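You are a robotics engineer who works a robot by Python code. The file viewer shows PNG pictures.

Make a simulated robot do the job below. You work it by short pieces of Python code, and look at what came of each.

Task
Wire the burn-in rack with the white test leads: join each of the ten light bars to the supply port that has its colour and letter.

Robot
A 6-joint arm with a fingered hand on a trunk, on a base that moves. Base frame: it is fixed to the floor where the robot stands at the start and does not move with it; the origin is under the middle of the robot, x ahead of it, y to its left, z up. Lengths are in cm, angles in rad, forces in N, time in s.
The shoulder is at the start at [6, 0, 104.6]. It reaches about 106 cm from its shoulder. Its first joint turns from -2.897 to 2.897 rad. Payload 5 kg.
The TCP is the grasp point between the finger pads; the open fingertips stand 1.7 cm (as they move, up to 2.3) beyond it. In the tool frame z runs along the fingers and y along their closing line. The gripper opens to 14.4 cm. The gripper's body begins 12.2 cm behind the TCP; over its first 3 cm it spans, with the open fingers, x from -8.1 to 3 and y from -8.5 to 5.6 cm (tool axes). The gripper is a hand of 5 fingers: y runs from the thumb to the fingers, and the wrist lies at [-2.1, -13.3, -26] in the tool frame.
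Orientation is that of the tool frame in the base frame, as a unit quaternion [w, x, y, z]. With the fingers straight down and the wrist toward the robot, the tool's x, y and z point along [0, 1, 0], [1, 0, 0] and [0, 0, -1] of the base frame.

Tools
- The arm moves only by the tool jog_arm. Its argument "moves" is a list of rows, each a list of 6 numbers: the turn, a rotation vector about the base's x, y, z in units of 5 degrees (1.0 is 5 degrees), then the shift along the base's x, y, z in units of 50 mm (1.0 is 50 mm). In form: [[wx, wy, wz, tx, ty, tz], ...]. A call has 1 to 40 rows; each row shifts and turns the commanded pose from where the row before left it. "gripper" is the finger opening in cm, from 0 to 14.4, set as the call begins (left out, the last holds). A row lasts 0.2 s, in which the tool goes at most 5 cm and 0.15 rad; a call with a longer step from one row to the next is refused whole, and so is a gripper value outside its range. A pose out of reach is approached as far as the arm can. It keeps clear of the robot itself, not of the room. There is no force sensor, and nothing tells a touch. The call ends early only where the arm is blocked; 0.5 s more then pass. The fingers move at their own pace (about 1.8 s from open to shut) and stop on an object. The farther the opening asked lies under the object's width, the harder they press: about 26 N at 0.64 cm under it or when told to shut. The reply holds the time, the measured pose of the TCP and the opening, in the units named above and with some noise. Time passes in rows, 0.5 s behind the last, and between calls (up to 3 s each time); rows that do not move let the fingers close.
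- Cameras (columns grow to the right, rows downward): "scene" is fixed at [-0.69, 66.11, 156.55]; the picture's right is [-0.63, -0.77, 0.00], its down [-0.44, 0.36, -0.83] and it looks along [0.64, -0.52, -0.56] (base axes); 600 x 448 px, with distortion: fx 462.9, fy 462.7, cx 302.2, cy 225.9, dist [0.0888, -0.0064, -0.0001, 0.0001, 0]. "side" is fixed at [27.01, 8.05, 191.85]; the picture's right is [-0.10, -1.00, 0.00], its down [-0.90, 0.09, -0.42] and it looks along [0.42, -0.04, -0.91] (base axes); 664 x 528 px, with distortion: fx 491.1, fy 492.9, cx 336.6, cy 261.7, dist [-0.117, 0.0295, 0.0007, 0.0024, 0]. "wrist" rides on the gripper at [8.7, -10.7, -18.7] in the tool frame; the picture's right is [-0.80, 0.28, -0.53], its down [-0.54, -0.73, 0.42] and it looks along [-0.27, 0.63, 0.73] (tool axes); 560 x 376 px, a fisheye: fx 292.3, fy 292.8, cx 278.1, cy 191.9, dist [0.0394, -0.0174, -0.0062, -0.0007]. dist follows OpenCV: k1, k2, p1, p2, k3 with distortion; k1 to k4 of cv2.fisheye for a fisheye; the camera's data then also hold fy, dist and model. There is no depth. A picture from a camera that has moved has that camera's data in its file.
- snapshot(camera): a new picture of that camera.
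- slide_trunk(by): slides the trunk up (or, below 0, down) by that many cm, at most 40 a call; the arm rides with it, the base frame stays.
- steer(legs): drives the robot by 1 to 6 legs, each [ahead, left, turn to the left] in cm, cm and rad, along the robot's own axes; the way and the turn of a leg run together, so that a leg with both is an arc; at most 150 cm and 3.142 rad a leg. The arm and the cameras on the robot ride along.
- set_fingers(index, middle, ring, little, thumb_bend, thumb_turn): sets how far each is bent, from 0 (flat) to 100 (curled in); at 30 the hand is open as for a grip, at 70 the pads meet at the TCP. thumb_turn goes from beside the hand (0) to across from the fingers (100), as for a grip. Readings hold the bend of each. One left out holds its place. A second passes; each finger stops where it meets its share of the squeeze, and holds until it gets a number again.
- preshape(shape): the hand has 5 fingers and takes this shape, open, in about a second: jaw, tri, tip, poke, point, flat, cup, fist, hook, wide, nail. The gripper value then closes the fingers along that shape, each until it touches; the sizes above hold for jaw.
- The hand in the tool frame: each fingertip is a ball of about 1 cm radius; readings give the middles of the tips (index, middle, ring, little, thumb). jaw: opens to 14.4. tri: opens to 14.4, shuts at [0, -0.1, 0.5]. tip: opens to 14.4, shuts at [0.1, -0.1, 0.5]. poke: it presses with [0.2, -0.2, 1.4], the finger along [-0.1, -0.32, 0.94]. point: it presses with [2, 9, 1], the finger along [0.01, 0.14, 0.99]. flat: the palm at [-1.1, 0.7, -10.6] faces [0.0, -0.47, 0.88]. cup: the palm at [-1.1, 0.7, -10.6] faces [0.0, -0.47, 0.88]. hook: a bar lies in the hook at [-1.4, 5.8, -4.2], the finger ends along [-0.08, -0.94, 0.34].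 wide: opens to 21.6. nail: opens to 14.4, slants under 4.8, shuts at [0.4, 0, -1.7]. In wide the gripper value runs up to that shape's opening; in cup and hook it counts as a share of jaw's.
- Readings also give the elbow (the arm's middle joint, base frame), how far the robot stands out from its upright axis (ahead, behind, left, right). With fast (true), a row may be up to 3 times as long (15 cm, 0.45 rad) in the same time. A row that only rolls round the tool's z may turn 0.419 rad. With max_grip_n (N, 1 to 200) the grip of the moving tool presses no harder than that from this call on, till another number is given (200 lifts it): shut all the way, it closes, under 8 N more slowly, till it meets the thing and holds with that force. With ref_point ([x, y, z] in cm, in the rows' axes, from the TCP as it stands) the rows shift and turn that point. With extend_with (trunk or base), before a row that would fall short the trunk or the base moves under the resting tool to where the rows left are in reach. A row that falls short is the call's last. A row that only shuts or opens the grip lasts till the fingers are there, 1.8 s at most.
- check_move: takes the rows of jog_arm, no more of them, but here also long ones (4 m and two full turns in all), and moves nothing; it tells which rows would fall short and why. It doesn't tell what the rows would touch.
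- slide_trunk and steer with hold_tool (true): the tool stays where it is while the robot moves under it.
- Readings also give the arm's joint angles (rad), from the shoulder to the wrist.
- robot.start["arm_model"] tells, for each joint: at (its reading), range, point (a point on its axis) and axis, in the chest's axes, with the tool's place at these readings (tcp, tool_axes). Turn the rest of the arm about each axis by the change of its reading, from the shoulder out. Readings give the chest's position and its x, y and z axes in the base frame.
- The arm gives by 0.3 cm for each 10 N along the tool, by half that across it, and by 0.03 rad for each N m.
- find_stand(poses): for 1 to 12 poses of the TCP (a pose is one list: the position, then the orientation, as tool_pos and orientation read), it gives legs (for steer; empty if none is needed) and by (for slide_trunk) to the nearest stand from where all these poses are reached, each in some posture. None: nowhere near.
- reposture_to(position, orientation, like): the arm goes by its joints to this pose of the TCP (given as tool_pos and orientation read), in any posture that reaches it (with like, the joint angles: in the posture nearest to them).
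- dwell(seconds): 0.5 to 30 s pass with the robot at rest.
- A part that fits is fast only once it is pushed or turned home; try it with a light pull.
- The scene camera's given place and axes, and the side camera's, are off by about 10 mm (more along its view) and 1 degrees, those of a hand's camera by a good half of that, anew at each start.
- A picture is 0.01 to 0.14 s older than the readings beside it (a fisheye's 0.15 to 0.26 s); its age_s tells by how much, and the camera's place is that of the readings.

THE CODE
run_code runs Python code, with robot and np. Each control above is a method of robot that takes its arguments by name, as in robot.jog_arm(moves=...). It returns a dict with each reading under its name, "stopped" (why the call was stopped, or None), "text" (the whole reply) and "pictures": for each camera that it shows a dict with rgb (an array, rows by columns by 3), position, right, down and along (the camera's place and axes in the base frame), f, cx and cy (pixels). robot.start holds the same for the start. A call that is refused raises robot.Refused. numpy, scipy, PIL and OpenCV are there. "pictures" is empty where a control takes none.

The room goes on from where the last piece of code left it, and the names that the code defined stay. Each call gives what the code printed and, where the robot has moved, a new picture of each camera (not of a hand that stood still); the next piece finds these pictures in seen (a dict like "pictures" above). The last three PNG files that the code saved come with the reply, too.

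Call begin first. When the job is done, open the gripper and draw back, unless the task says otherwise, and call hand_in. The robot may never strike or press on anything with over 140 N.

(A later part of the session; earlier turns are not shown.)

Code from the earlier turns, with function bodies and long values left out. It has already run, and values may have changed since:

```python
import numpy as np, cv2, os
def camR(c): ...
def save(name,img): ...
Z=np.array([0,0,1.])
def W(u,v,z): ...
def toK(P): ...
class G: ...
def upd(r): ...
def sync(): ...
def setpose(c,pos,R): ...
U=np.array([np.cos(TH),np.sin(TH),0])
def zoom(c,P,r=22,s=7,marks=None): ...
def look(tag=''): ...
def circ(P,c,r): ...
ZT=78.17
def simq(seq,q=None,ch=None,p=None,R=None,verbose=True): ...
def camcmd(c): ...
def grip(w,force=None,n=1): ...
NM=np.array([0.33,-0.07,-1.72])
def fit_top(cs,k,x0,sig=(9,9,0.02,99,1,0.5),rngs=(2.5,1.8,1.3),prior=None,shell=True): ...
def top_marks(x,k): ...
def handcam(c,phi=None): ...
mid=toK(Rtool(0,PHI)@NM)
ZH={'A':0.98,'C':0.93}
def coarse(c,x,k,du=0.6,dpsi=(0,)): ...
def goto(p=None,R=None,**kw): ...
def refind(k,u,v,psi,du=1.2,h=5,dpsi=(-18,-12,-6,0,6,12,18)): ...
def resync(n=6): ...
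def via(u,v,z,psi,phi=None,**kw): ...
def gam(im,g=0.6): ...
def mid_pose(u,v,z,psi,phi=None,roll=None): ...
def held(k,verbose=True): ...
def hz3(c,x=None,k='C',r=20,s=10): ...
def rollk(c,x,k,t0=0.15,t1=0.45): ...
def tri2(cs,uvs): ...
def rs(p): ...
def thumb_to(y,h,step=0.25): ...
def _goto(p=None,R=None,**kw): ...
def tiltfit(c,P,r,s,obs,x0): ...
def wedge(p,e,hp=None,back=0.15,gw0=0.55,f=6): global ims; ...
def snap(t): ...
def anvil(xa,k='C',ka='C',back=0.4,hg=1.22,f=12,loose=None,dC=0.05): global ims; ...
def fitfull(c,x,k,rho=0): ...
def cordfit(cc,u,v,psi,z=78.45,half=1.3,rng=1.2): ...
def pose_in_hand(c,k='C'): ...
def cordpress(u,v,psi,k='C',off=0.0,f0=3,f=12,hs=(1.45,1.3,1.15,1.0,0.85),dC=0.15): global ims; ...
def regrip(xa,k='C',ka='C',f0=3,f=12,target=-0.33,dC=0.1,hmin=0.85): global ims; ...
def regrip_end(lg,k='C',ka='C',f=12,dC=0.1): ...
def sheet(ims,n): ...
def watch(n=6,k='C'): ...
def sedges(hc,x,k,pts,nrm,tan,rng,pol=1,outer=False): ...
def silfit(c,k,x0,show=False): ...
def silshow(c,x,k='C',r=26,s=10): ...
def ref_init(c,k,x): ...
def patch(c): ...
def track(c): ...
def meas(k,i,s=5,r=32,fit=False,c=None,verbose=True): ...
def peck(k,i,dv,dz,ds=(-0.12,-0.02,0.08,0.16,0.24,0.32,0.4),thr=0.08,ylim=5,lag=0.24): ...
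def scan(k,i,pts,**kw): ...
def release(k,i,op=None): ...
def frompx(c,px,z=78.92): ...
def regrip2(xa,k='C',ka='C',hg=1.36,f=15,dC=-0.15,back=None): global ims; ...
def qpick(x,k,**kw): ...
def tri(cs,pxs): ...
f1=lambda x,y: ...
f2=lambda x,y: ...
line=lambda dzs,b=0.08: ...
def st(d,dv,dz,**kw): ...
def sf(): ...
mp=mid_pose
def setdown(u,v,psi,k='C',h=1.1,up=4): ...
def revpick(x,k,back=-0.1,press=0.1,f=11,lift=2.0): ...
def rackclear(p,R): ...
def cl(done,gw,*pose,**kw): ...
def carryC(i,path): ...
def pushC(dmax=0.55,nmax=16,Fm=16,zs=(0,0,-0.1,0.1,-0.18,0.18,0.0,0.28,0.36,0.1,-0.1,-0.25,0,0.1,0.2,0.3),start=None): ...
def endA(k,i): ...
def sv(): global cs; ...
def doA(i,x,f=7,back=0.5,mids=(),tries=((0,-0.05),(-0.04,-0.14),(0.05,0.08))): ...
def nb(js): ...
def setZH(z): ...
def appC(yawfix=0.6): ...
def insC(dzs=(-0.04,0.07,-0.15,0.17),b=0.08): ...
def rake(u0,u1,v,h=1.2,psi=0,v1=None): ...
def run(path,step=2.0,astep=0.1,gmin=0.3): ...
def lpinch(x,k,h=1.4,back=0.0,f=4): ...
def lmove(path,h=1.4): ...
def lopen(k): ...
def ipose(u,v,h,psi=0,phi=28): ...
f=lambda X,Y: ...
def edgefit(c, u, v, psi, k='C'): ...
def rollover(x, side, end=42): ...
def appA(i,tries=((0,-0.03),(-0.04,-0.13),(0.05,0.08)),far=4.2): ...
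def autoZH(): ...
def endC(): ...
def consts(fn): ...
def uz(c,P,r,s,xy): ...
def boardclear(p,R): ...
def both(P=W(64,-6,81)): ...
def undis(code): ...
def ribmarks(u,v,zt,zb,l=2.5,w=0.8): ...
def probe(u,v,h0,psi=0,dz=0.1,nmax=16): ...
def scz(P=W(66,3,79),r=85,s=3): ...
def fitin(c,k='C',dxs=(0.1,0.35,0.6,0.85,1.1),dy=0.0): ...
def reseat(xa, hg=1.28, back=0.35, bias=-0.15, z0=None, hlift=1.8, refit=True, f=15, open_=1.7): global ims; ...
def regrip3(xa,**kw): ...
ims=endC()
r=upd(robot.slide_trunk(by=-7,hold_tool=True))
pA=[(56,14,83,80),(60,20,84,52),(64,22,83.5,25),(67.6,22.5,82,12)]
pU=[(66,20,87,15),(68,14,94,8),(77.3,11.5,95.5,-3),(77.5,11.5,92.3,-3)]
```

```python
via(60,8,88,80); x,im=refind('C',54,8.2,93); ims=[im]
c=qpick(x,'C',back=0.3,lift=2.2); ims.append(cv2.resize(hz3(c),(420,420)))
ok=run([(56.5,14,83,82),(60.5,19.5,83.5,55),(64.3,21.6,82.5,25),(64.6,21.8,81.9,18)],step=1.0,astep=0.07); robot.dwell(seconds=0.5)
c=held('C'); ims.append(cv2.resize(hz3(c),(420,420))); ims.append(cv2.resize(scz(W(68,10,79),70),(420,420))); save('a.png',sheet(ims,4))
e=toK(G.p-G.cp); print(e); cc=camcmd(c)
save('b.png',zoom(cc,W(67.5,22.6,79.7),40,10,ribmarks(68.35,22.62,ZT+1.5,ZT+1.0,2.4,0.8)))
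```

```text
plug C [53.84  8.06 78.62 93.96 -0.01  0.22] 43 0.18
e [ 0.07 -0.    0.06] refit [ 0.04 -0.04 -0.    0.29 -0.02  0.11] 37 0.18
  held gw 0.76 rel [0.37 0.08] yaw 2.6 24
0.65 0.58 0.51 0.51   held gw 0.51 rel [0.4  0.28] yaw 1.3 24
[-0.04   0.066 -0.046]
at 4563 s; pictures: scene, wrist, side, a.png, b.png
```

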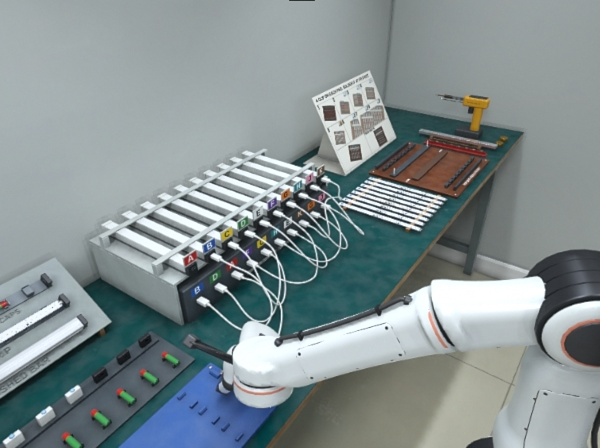

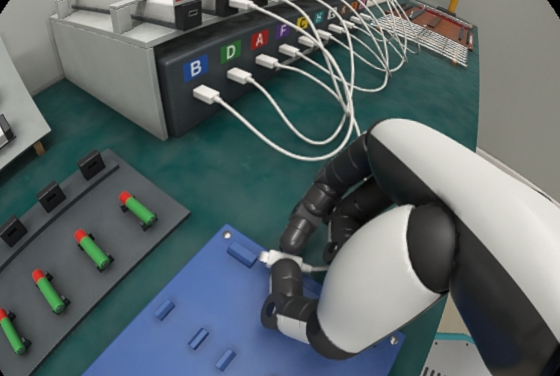

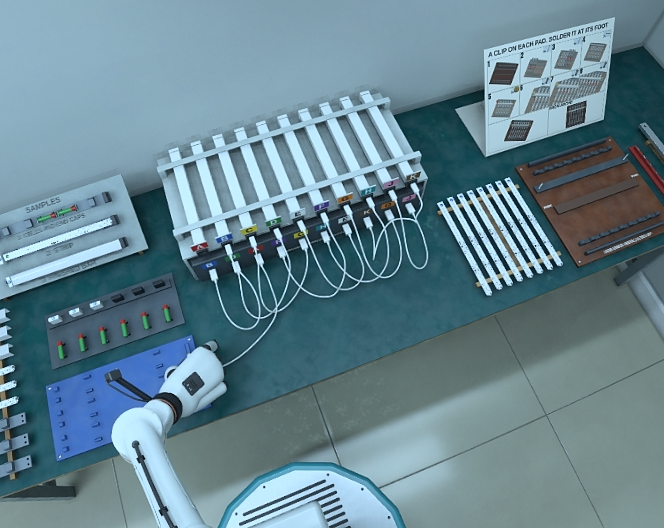

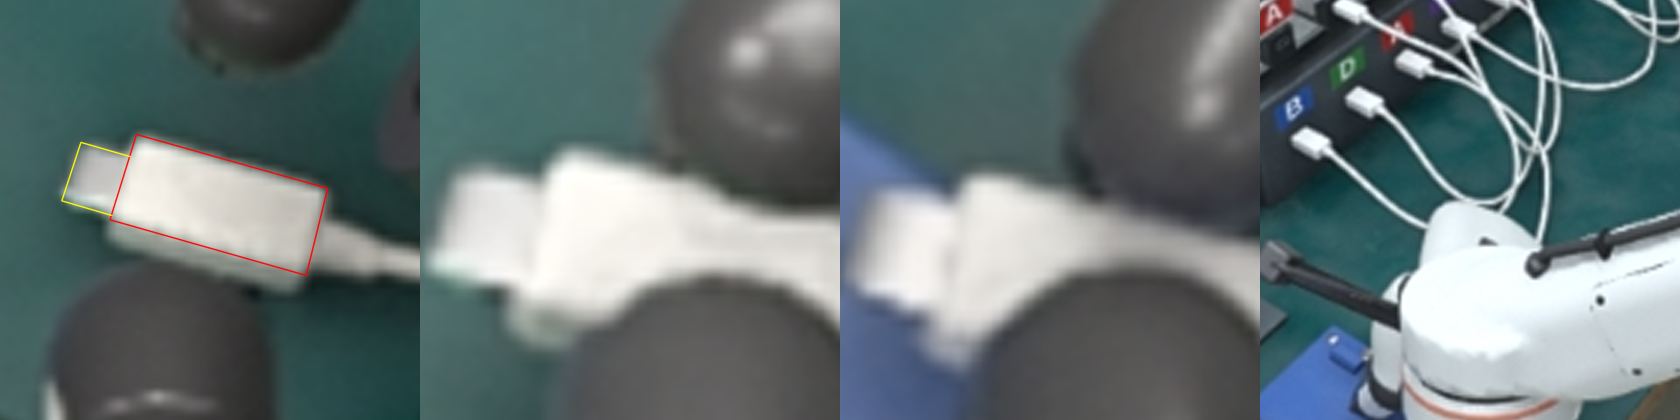

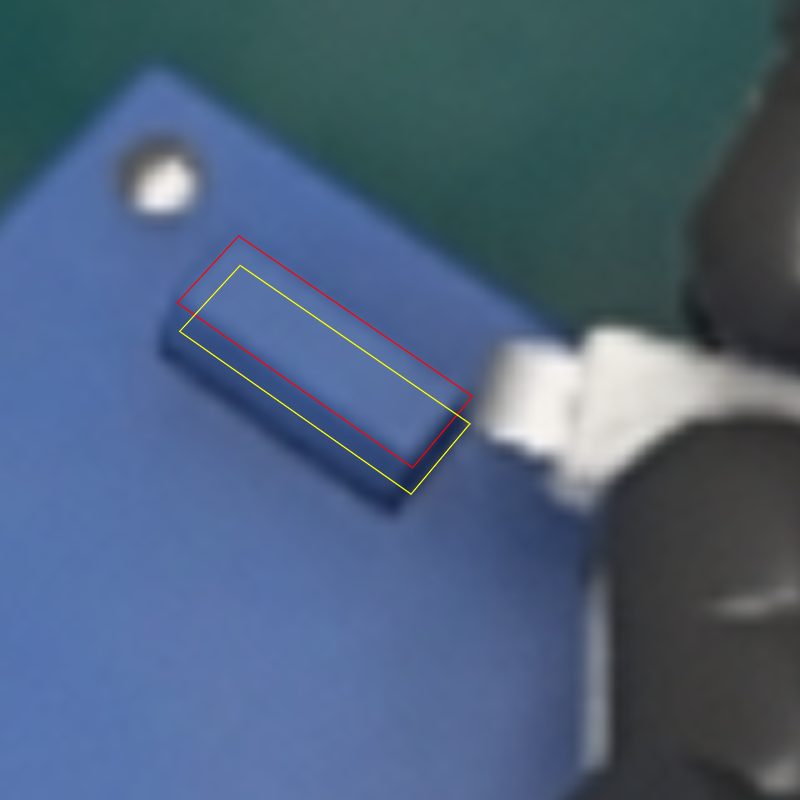

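```python
ims=[]
def lg(tag):
    c=look(); b=fitin(c); hh=toK(G.p+G.R@NM)[2]-ZT
    if b is not None and b[1]>12: G.xi=b[0]
    print(' %s gw %.2f h %.2f'%(tag,c['gw'],hh),'rel',(G.xi[:3]-mid).round(2),'yaw %.1f'%G.xi[3],b and b[1],c['tips'][[0,4]].ravel(),toK(G.p-G.cp).round(2)); ims.append(hz3(c,G.xi,r=25,s=8)); return c,hh
via(67.9,22.8,ZT+3.5,9,step=0.7,astep=0.06); via(68.0,22.84,ZT+2.9,8,step=0.3); lg('above')
via(68.0,22.84,ZT+2.6,8,step=0.15); grip(0,3,2); lg('touch')
for h in (2.3,2.05,1.85):
    goto(*mid_pose(68.0,22.84,ZT+h,8),step=0.1,tol=1.2,check=False); c,hh=lg('%.2f'%h)
save('a.png',sheet(ims,4))
```

```text
above gw 0.60 h 3.09 rel [ 0.4   0.29 -0.54] yaw 5.2 23 [ 0.49  1.25 -1.57  0.34 -1.54 -1.77] [-0.03  0.08  0.19]
 touch gw 0.65 h 2.96 rel [ 0.42  0.21 -0.54] yaw 3.7 24 [ 0.46  1.32 -1.61  0.51 -1.44 -1.82] [0.01 0.1  0.36]
 2.30 gw 0.85 h 2.78 rel [ 0.39  0.13 -0.54] yaw 4.0 20 [ 0.46  1.32 -1.61  0.47 -1.49 -1.81] [ 0.04 -0.04  0.48]
 2.05 gw 0.85 h 2.53 rel [ 0.4   0.03 -0.54] yaw 3.3 28 [ 0.46  1.32 -1.61  0.47 -1.49 -1.81] [0.03 0.03 0.48]
 1.85 gw 0.90 h 2.48 rel [ 0.38  0.01 -0.54] yaw 3.1 26 [ 0.45  1.34 -1.69  0.45 -1.46 -1.74] [0.04 0.02 0.63]
at 4570 s; pictures: scene, wrist, side, a.png
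```

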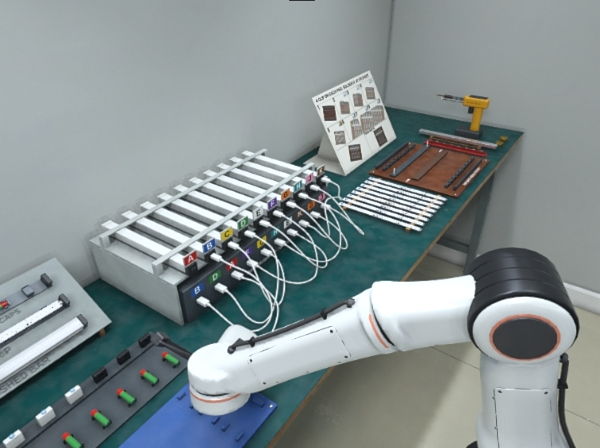

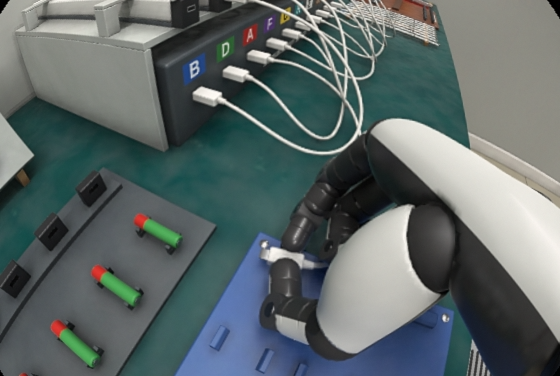

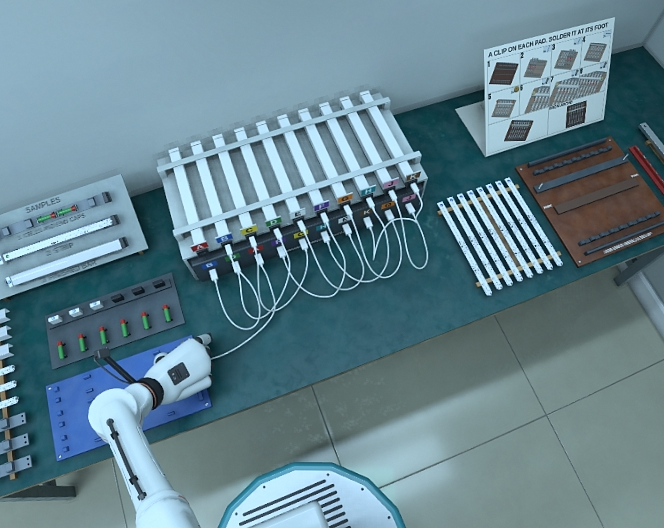

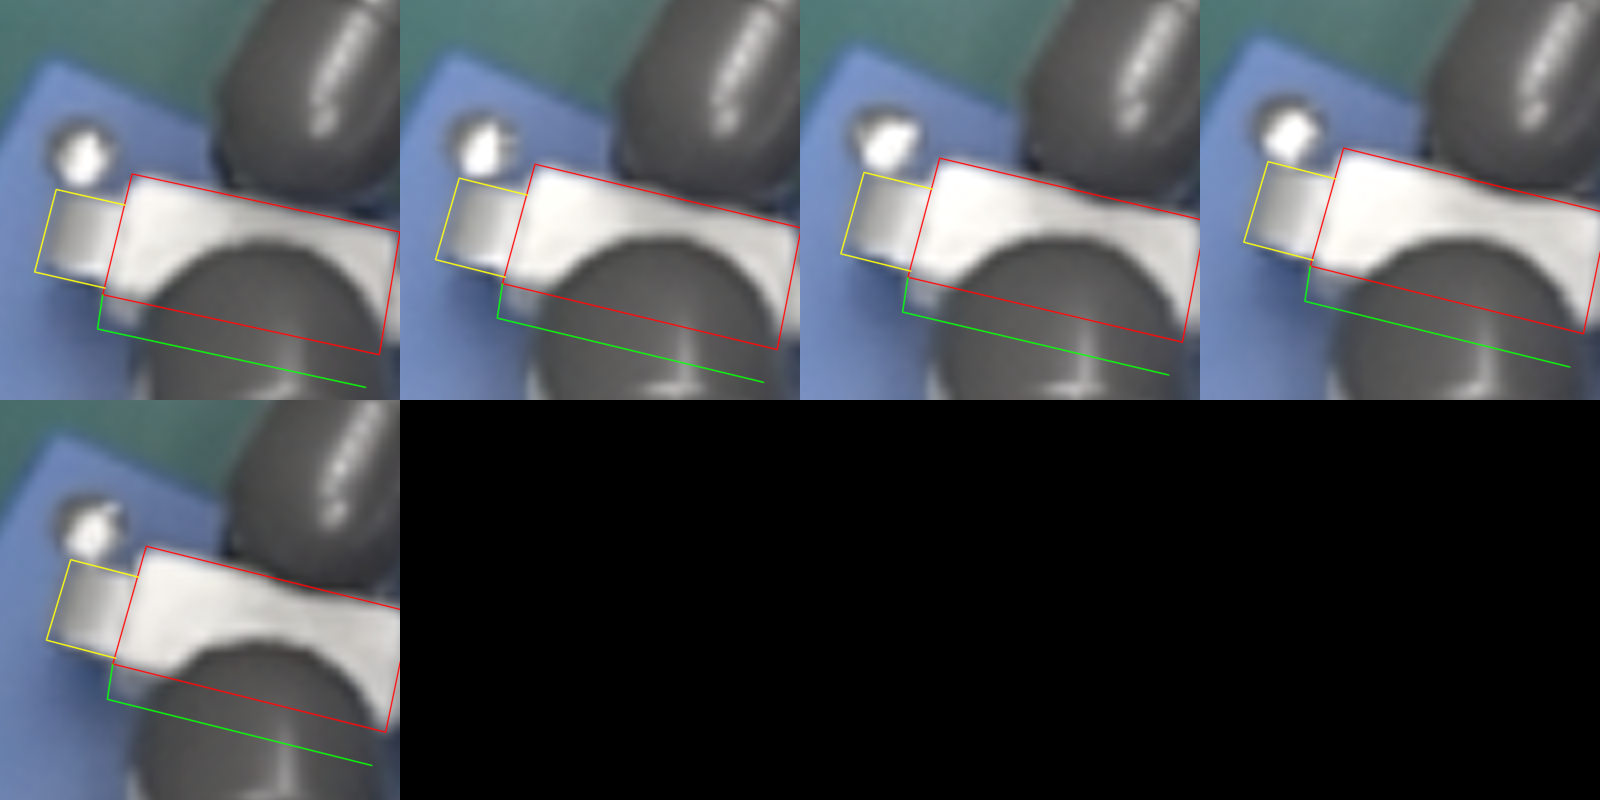

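```python
ims=[]
goto(*mid_pose(68.0,22.84,ZT+1.97,8),step=0.1,tol=1.2,check=False)
for g in (1.28,1.62):
    grip(g,12,2); hh=np.mean([toK(G.p+G.R@NM)[2]-ZT]); print(g,G.last['grip_width'],hh.round(2))
    if hh<2.17: break
ZH['C']=mid[2]-0.08; c,hh=lg('open')
save('a.png',sheet(ims,4))
```

```text
1.28 1.3 2.36
1.62 1.44 2.44
 open gw 1.44 h 2.44 rel [ 0.38  0.01 -0.54] yaw 3.1 0 [ 0.46  1.53 -1.87  0.41 -1.98 -1.81] [0.05 0.19 0.47]
at 4573 s; pictures: scene, wrist, side, a.png
```

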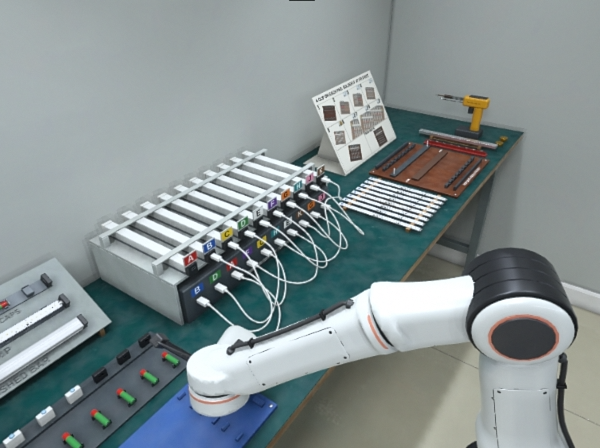

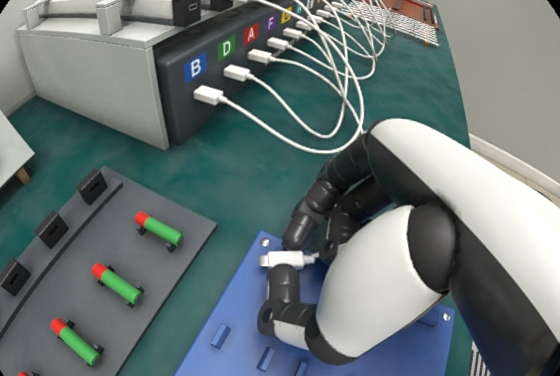

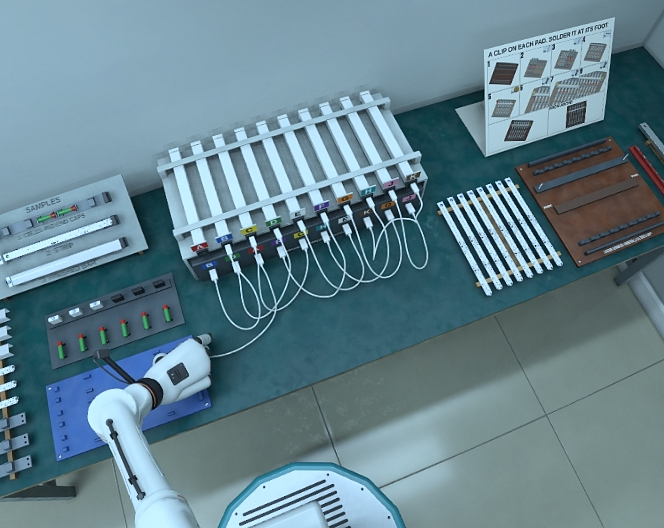

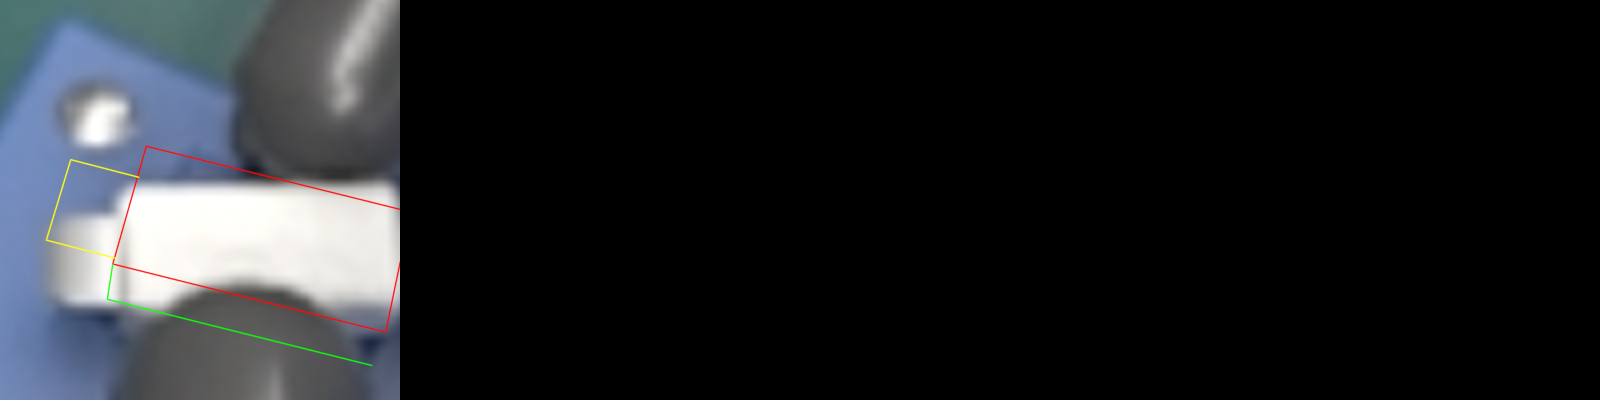

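```python
goto(*mid_pose(68.0,22.84,ZT+2.5,8),step=0.15,tol=1.2,check=False); grip(1.62,12,2)
c=look(); print(c['gw'],c['tips'][[0,4]].ravel(),toK(G.p-G.cp).round(2),toK(G.p+G.R@NM)[2]-ZT); cc=camcmd(c)
def fitrib(cc,x0):
    y=coarse(cc,x0,'C',0.7,(-12,-8,-4,0,4,8,12)); return fit_top([cc],'C',y,sig=(9,9,0.02,99,0.5,0.5),shell=False,prior=x0)
y,n,mad=fitrib(cc,np.array([68.3,23.1,ZT+1.95,27,0,0])); print(y.round(2),n,mad)
save('a.png',zoom(cc,W(68,22.8,80),40,10,top_marks(y,'C')+ribmarks(68.35,22.87,ZT+1.5,ZT+1.0,2.4,0.8)))
```

```text
1.59 [ 0.36  1.69 -1.7   0.54 -1.88 -1.82] [ 0.04 -0.   -0.03] 2.4758659167586075
[68.38 22.57 80.12 29.63 -0.   -0.12] 29 0.26
at 4575 s; pictures: scene, wrist, side, a.png
```

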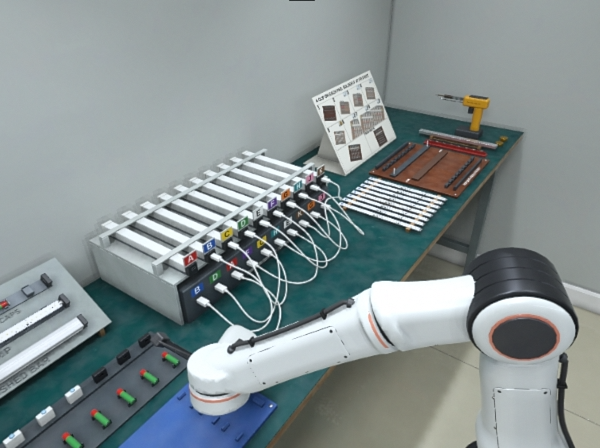

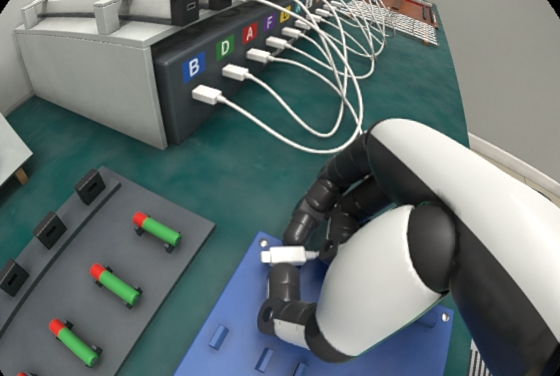

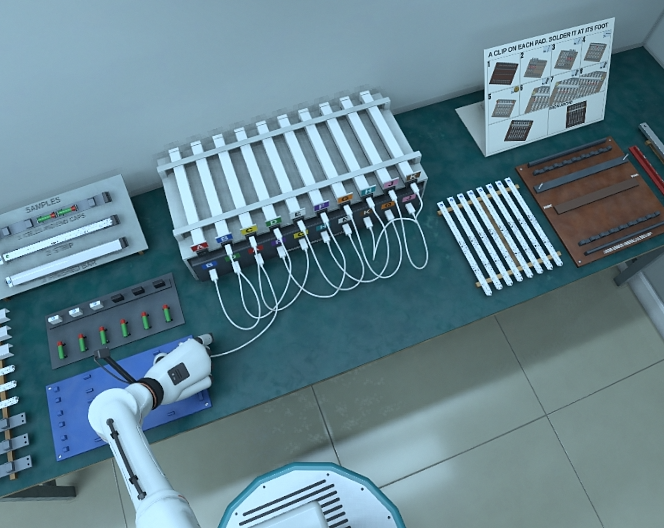

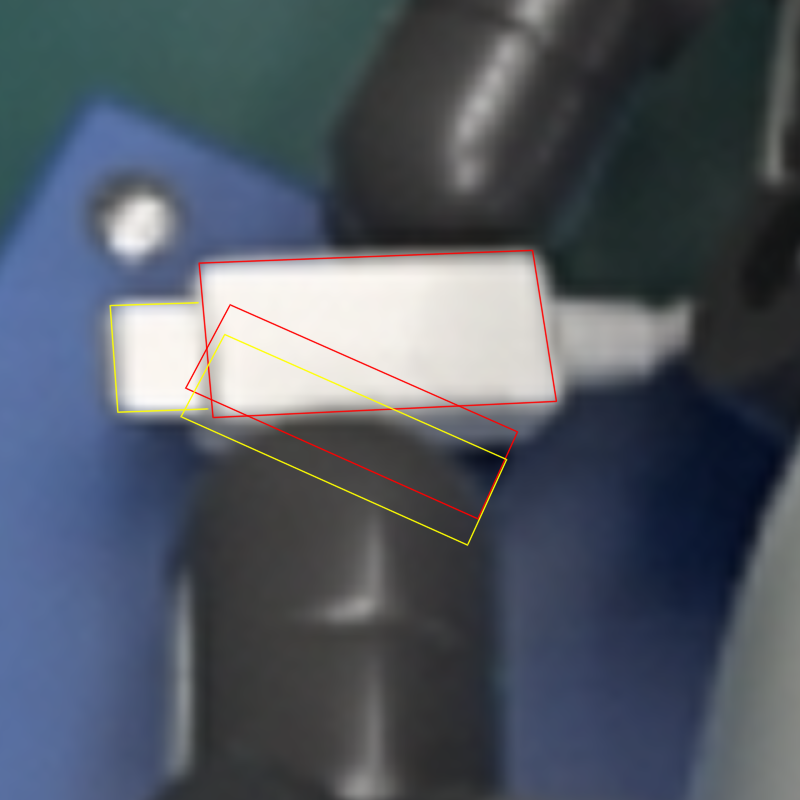

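```python
ims=[]
goto(*mid_pose(68.05,22.58,ZT+2.5,16),step=0.08,astep=0.035,tol=1.2,check=False,grip=1.25,force=12); grip(1.25,12,1)
def lg2(tag):
    c=look(); cc=setpose(c,camcmd(c)['position']+(G.p-G.cp),camR(camcmd(c))); y,n,mad=fitrib(cc,np.array([68.35,22.6,ZT+1.95,24,0,0]))
    print(tag,'gw',c['gw'],'h %.2f'%(toK(G.p+G.R@NM)[2]-ZT),c['tips'][[0,4]].ravel(),toK(G.p-G.cp).round(2),'plug',y[[0,1,3]].round(2),n); ims.append(gam(zoom(cc,W(68,22.6,80),25,8,top_marks(y,'C')),0.8))
lg2('centred')
for h in (2.2,1.95):
    goto(*mid_pose(68.05,22.58,ZT+h,16),step=0.1,tol=1.2,check=False); lg2(str(h))
save('a.png',sheet(ims,4))
```

```text
centred gw 0.74 h 2.46 [ 0.43  1.4  -1.59  0.28 -1.56 -1.68] [-0.12  0.04 -0.04] plug [68.19 22.18 20.53] 33
2.2 gw 0.86 h 2.11 [ 0.42  1.44 -1.53  0.28 -1.45 -1.78] [ 0.04  0.03 -0.09] plug [68.27 22.36 25.83] 33
1.95 gw 0.87 h 2.06 [ 0.42  1.42 -1.65  0.28 -1.45 -1.78] [0.17 0.07 0.11] plug [68.4  22.32 31.47] 42
at 4579 s; pictures: scene, wrist, side, a.png
```

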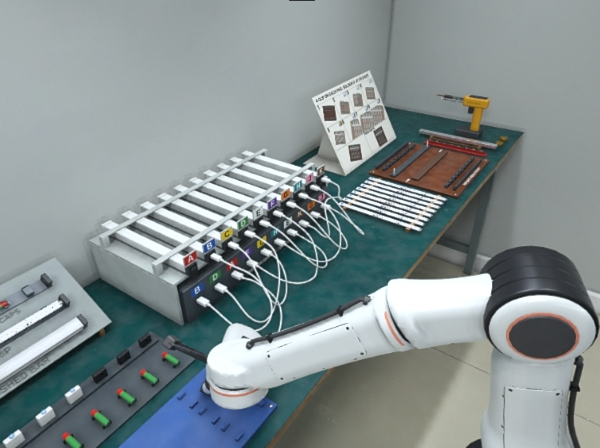

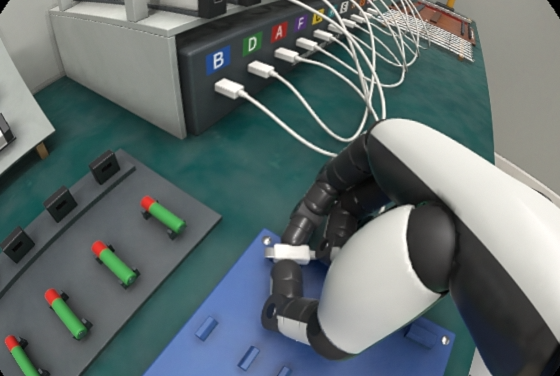

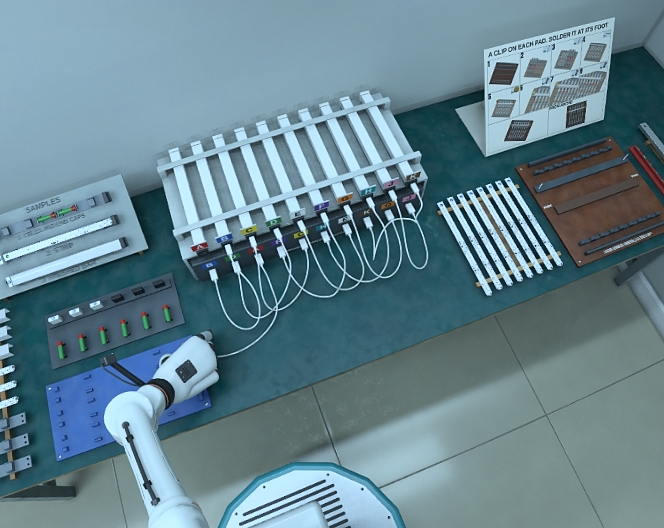

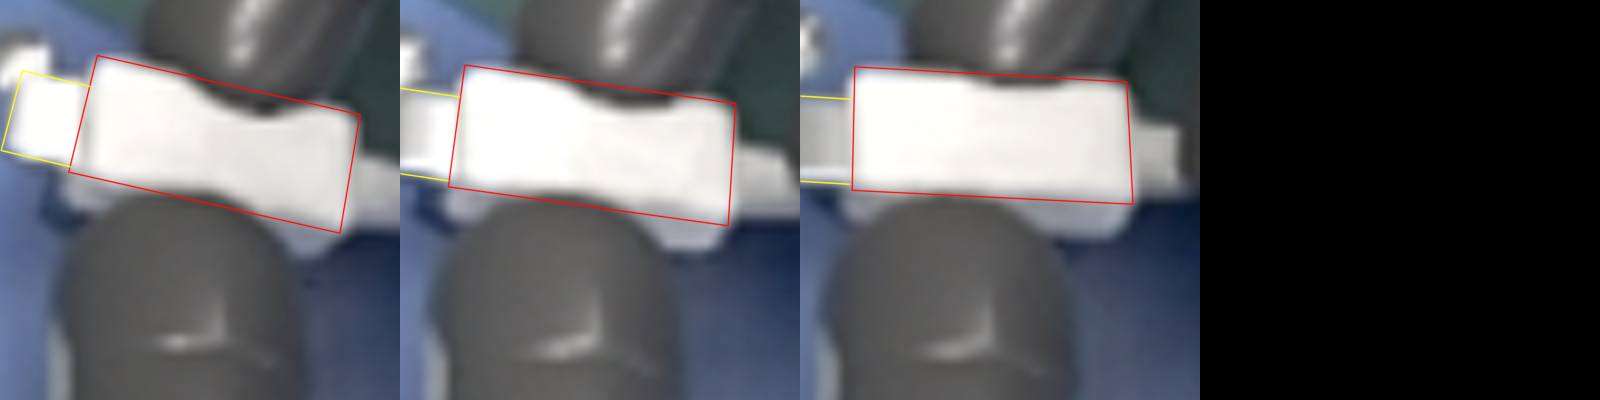

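```python
ims=[]; grip(0,5,3); goto(G.cp+0.6*Z,step=0.12,tol=1.2); goto(G.cp+1.0*Z,step=0.5); via(66,19.5,ZT+4.0,25,step=0.7,astep=0.05); robot.dwell(seconds=0.5)
ZH['C']=mid[2]-0.1; c,_=lg('lift'); y=silfit(c,'C',G.xi); print('sil',(y[0]-np.r_[mid,0,0,0]).round(2),y[1:],'roll',np.round(rollk(handcam(c),G.xi,'C',0.12,0.4),2))
save('a.png',sheet([silshow(c,y[0]),cv2.resize(hz3(c,G.xi,r=26),(520,520))],2))
cc=camcmd(c); save('b.png',zoom(cc,W(68,22.6,79.7),30,12,ribmarks(68.35,22.62,ZT+1.5,ZT+1.0,2.4,0.8))); print(toK(G.p-G.cp))
```

```text
lift gw 0.78 h 4.04 rel [ 0.08 -0.45 -0.1 ] yaw 13.6 30 [ 0.51  1.42 -1.62  0.26 -1.39 -1.87] [-0.02  0.14  0.04]
sil [ 0.05 -0.45 -0.1  12.56  0.    0.  ] ((10, 2, 9), np.float64(0.35), np.float64(-0.03)) roll [-5.87  1.22  0.25  1.8 ]
[-0.017  0.138  0.044]
at 4585 s; pictures: scene, wrist, side, a.png, b.png
```

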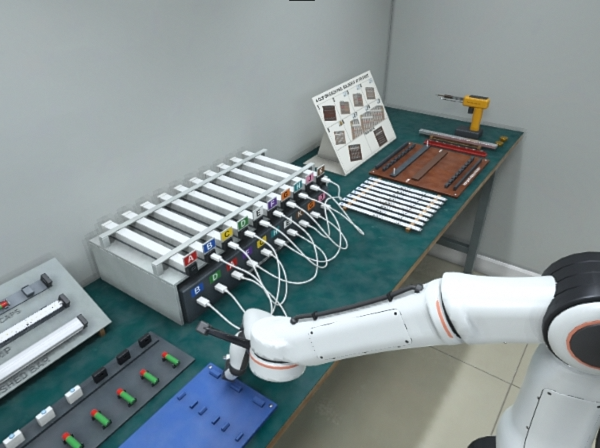

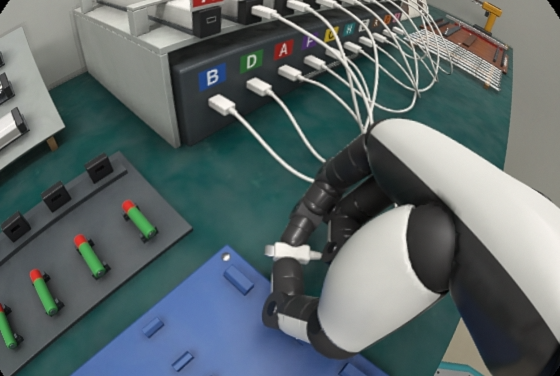

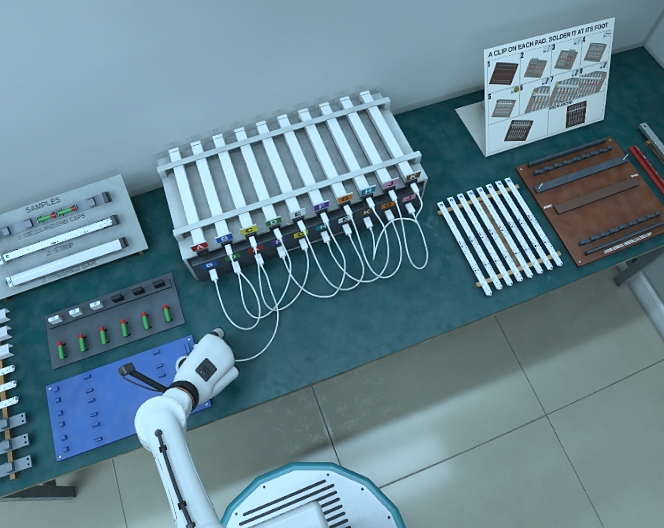

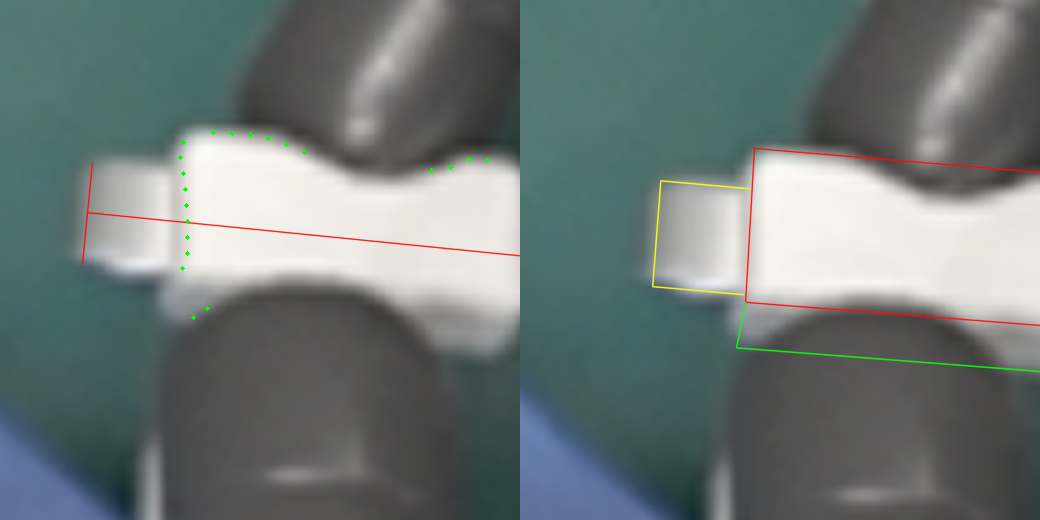

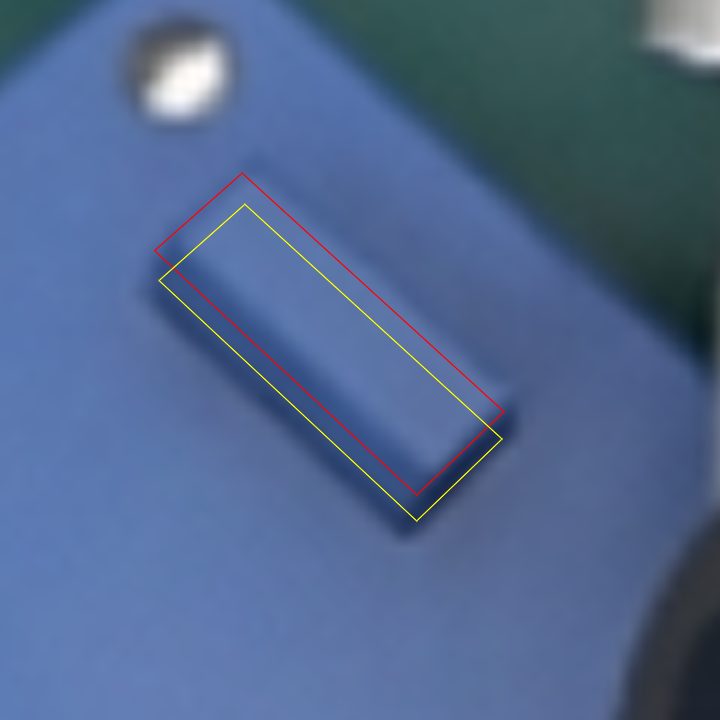

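```python
c=look(); ids=[v['id'] for v in G.views[-330:] if abs(v['gw']-0.7)<0.03 and abs(toK(v['cp']+v['cR']@NM)[2]-ZT-3.1)<0.3]; print(ids)
sel=[G.views[i] for i in ids[-1:]+ids[:1]]+[c]
ims=[]
for v in sel:
    hc=handcam(v); im=gam(zoom(hc,hc['TR']@NM,28,10,[(circ(hc['TR']@v['tips'][j],hc,1.0),(255,0,0)) for j in (0,4)]),0.8); ims.append(im); print(v['tips'][[0,4]].ravel(),v['gw'])
save('a.png',sheet(ims,3))
```

```text
[2153, 2154, 2349, 2356, 2357]
[ 0.32  1.2  -1.53  0.39 -1.43 -1.81] 0.7
[ 0.43  1.34 -1.46  0.28 -1.4  -1.84] 0.67
[ 0.51  1.42 -1.62  0.26 -1.39 -1.87] 0.78
at 4585 s; pictures: a.png
```

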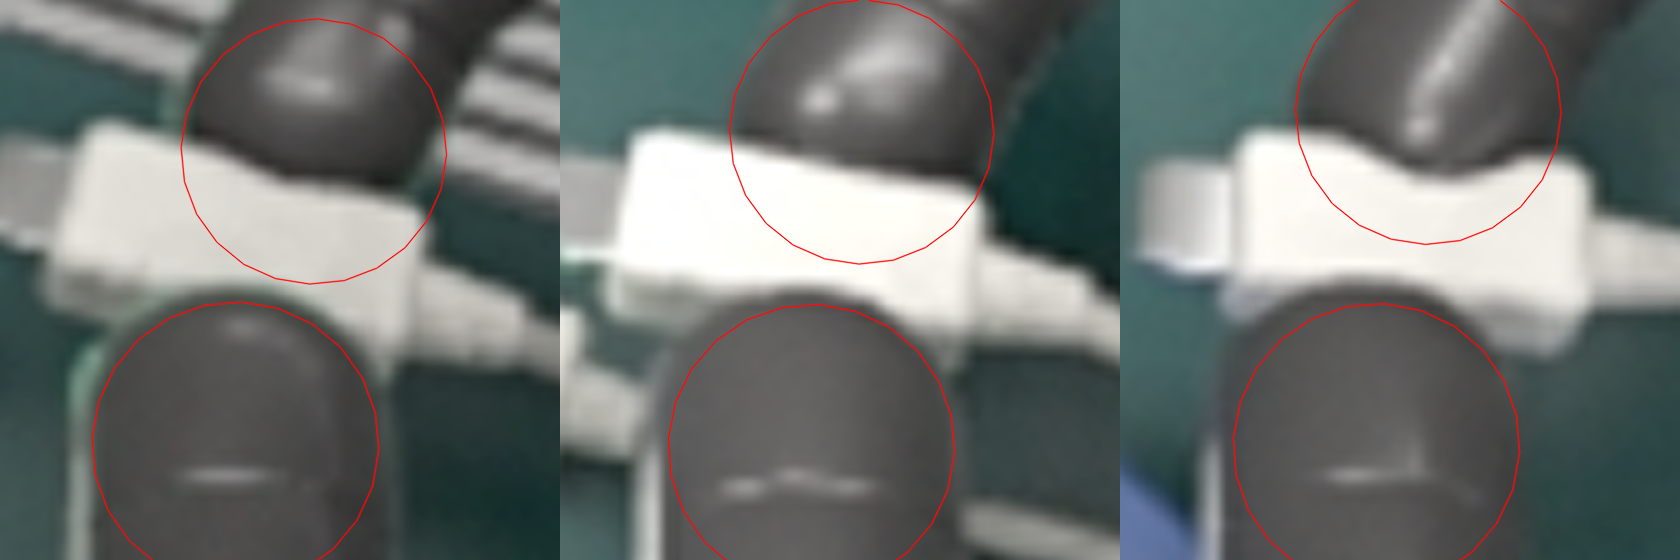

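```python
ims=[]; grip(0,8,2)
ok=run([(67.5,23,ZT+4.2,28),(69,26.5,ZT+4.2,35),(68.0,22.9,ZT+3.8,20)],step=0.8,astep=0.06); robot.dwell(seconds=0.5); c,_=lg('back')
e=toK(G.p-G.cp)
via(68.3,22.95,ZT+3.0,18,step=0.4); via(68.3,22.95,ZT+2.35,18,step=0.12,tol=1.2); lg2('touch')
grip(1.75,12,3); lg2('open')
save('a.png',sheet(ims,4))
```

```text
0.61 0.63 0.63  back gw 0.63 h 3.85 rel [ 0.09 -0.46 -0.1 ] yaw 9.3 28 [ 0.48  1.35 -1.64  0.42 -1.34 -1.84] [0.06 0.06 0.05]
touch gw 0.64 h 2.54 [ 0.55  1.26 -1.7   0.38 -1.37 -1.75] [0.13 0.2  0.18] plug [68.67 22.52 27.04] 29
open gw 1.76 h 2.41 [ 0.43  2.08 -1.46  0.35 -2.05 -1.76] [0.13 0.06 0.05] plug [68.55 22.84 49.84] 43
at 4595 s; pictures: scene, wrist, side, a.png
```

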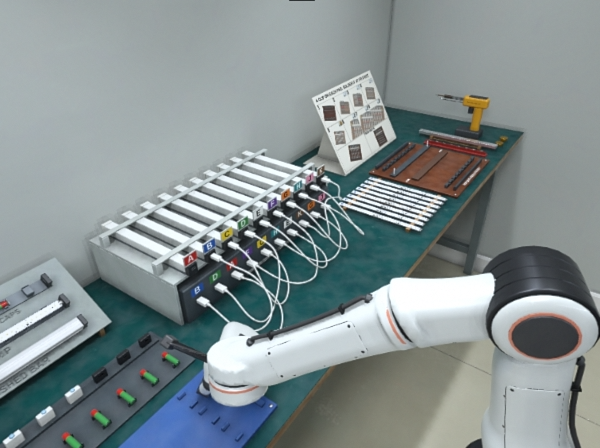

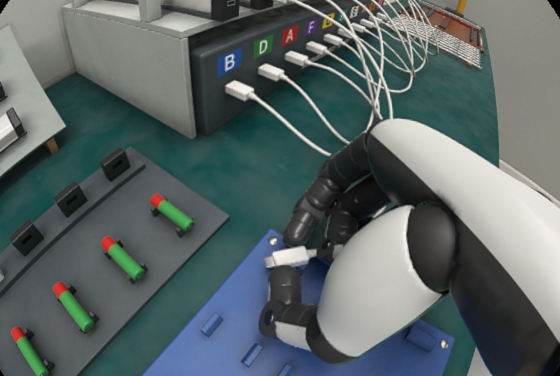

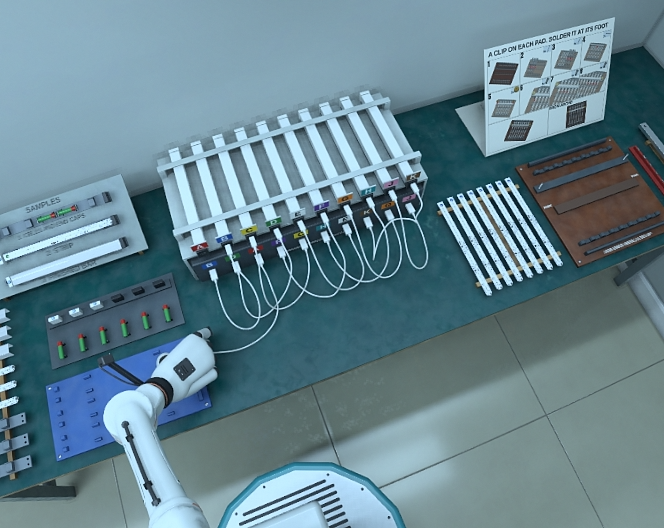

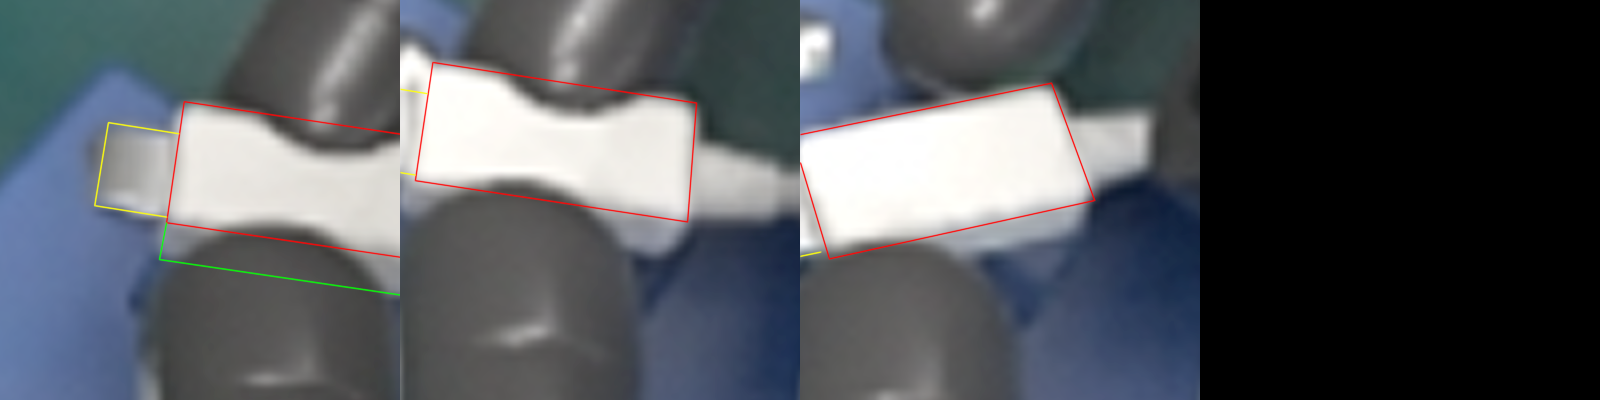

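```python
ims=[]
goto(*mid_pose(68.15,22.9,ZT+2.02,19),step=0.1,tol=1.2,check=False); lg2('down')
goto(*mid_pose(68.12,22.62,ZT+2.0,19),step=0.1,tol=1.2,check=False,grip=0,force=4); grip(0,4,4); lg2('shut'); grip(0,6,2); lg2('6N')
save('a.png',sheet(ims,4))
```

```text
down gw 1.77 h 2.11 [ 0.43  2.08 -1.46  0.35 -2.05 -1.76] [ 0.02 -0.01  0.08] plug [68.46 22.72 48.99] 48
shut gw 0.97 h 2.09 [ 0.39  1.46 -1.54  0.32 -1.67 -1.79] [-0.    0.11  0.08] plug [68.3  22.6  29.96] 43
6N gw 0.83 h 2.08 [ 0.45  1.52 -1.55  0.27 -1.46 -1.87] [-0.01  0.08  0.07] plug [68.29 22.56 30.6 ] 42
at 4600 s; pictures: scene, wrist, side, a.png
```

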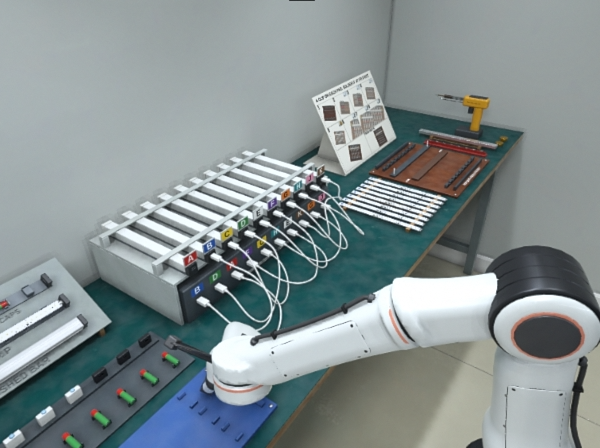

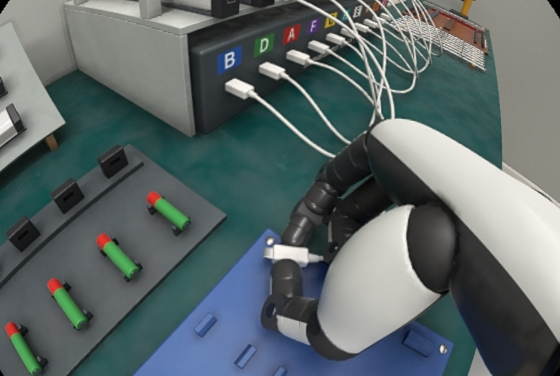

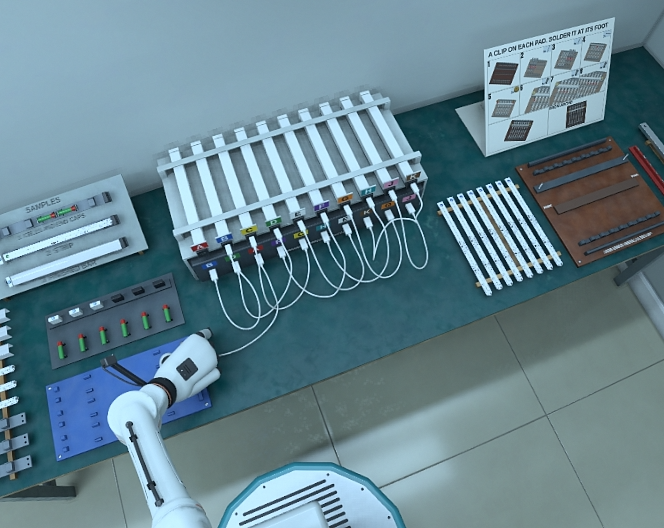

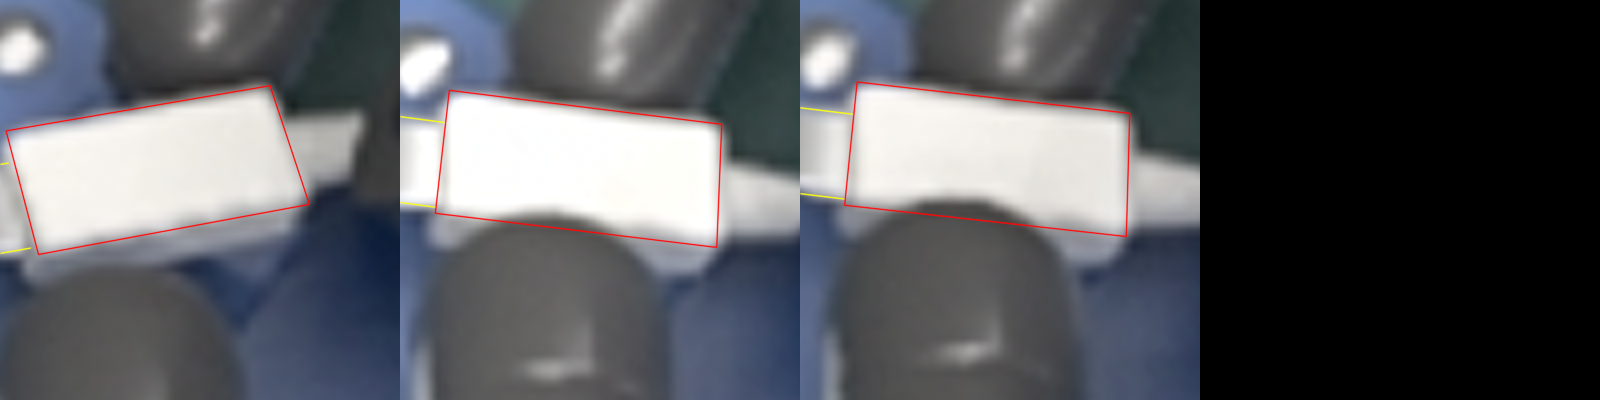

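```python
ims=[]; goto(G.cp+0.6*Z,step=0.12,tol=1.2); goto(G.cp+1.0*Z,step=0.5); via(65.5,19,ZT+4.2,15,step=0.7,astep=0.05); robot.dwell(seconds=0.5)
ZH['C']=mid[2]+0.1; c,_=lg('lift'); grip(0,15,3); robot.dwell(seconds=0.5); c,_=lg('firm'); y=silfit(c,'C',G.xi); print('sil',(y[0]-np.r_[mid,0,0,0]).round(2),y[1:],'roll',np.round(rollk(handcam(c),G.xi,'C',0.12,0.4),2))
hc=handcam(c); save('a.png',sheet([silshow(c,y[0]),cv2.resize(gam(zoom(hc,hc['TR']@NM,28,10),0.8),(520,520))],2))
```

```text
lift gw 0.79 h 4.33 rel [ 0.15 -0.1   0.1 ] yaw 11.2 29 [ 0.41  1.47 -1.64  0.27 -1.46 -1.87] [0.11 0.16 0.13]
 firm gw 0.66 h 4.35 rel [ 0.12 -0.03  0.1 ] yaw 8.2 27 [ 0.5   1.29 -1.66  0.27 -1.46 -1.87] [0.07 0.16 0.15]
sil [ 0.08 -0.05  0.1   8.35  0.    0.  ] ((16, 2, 9), np.float64(0.43), np.float64(-0.04)) roll [-0.84  1.19  0.3   1.8 ]
at 4605 s; pictures: scene, wrist, side, a.png
```

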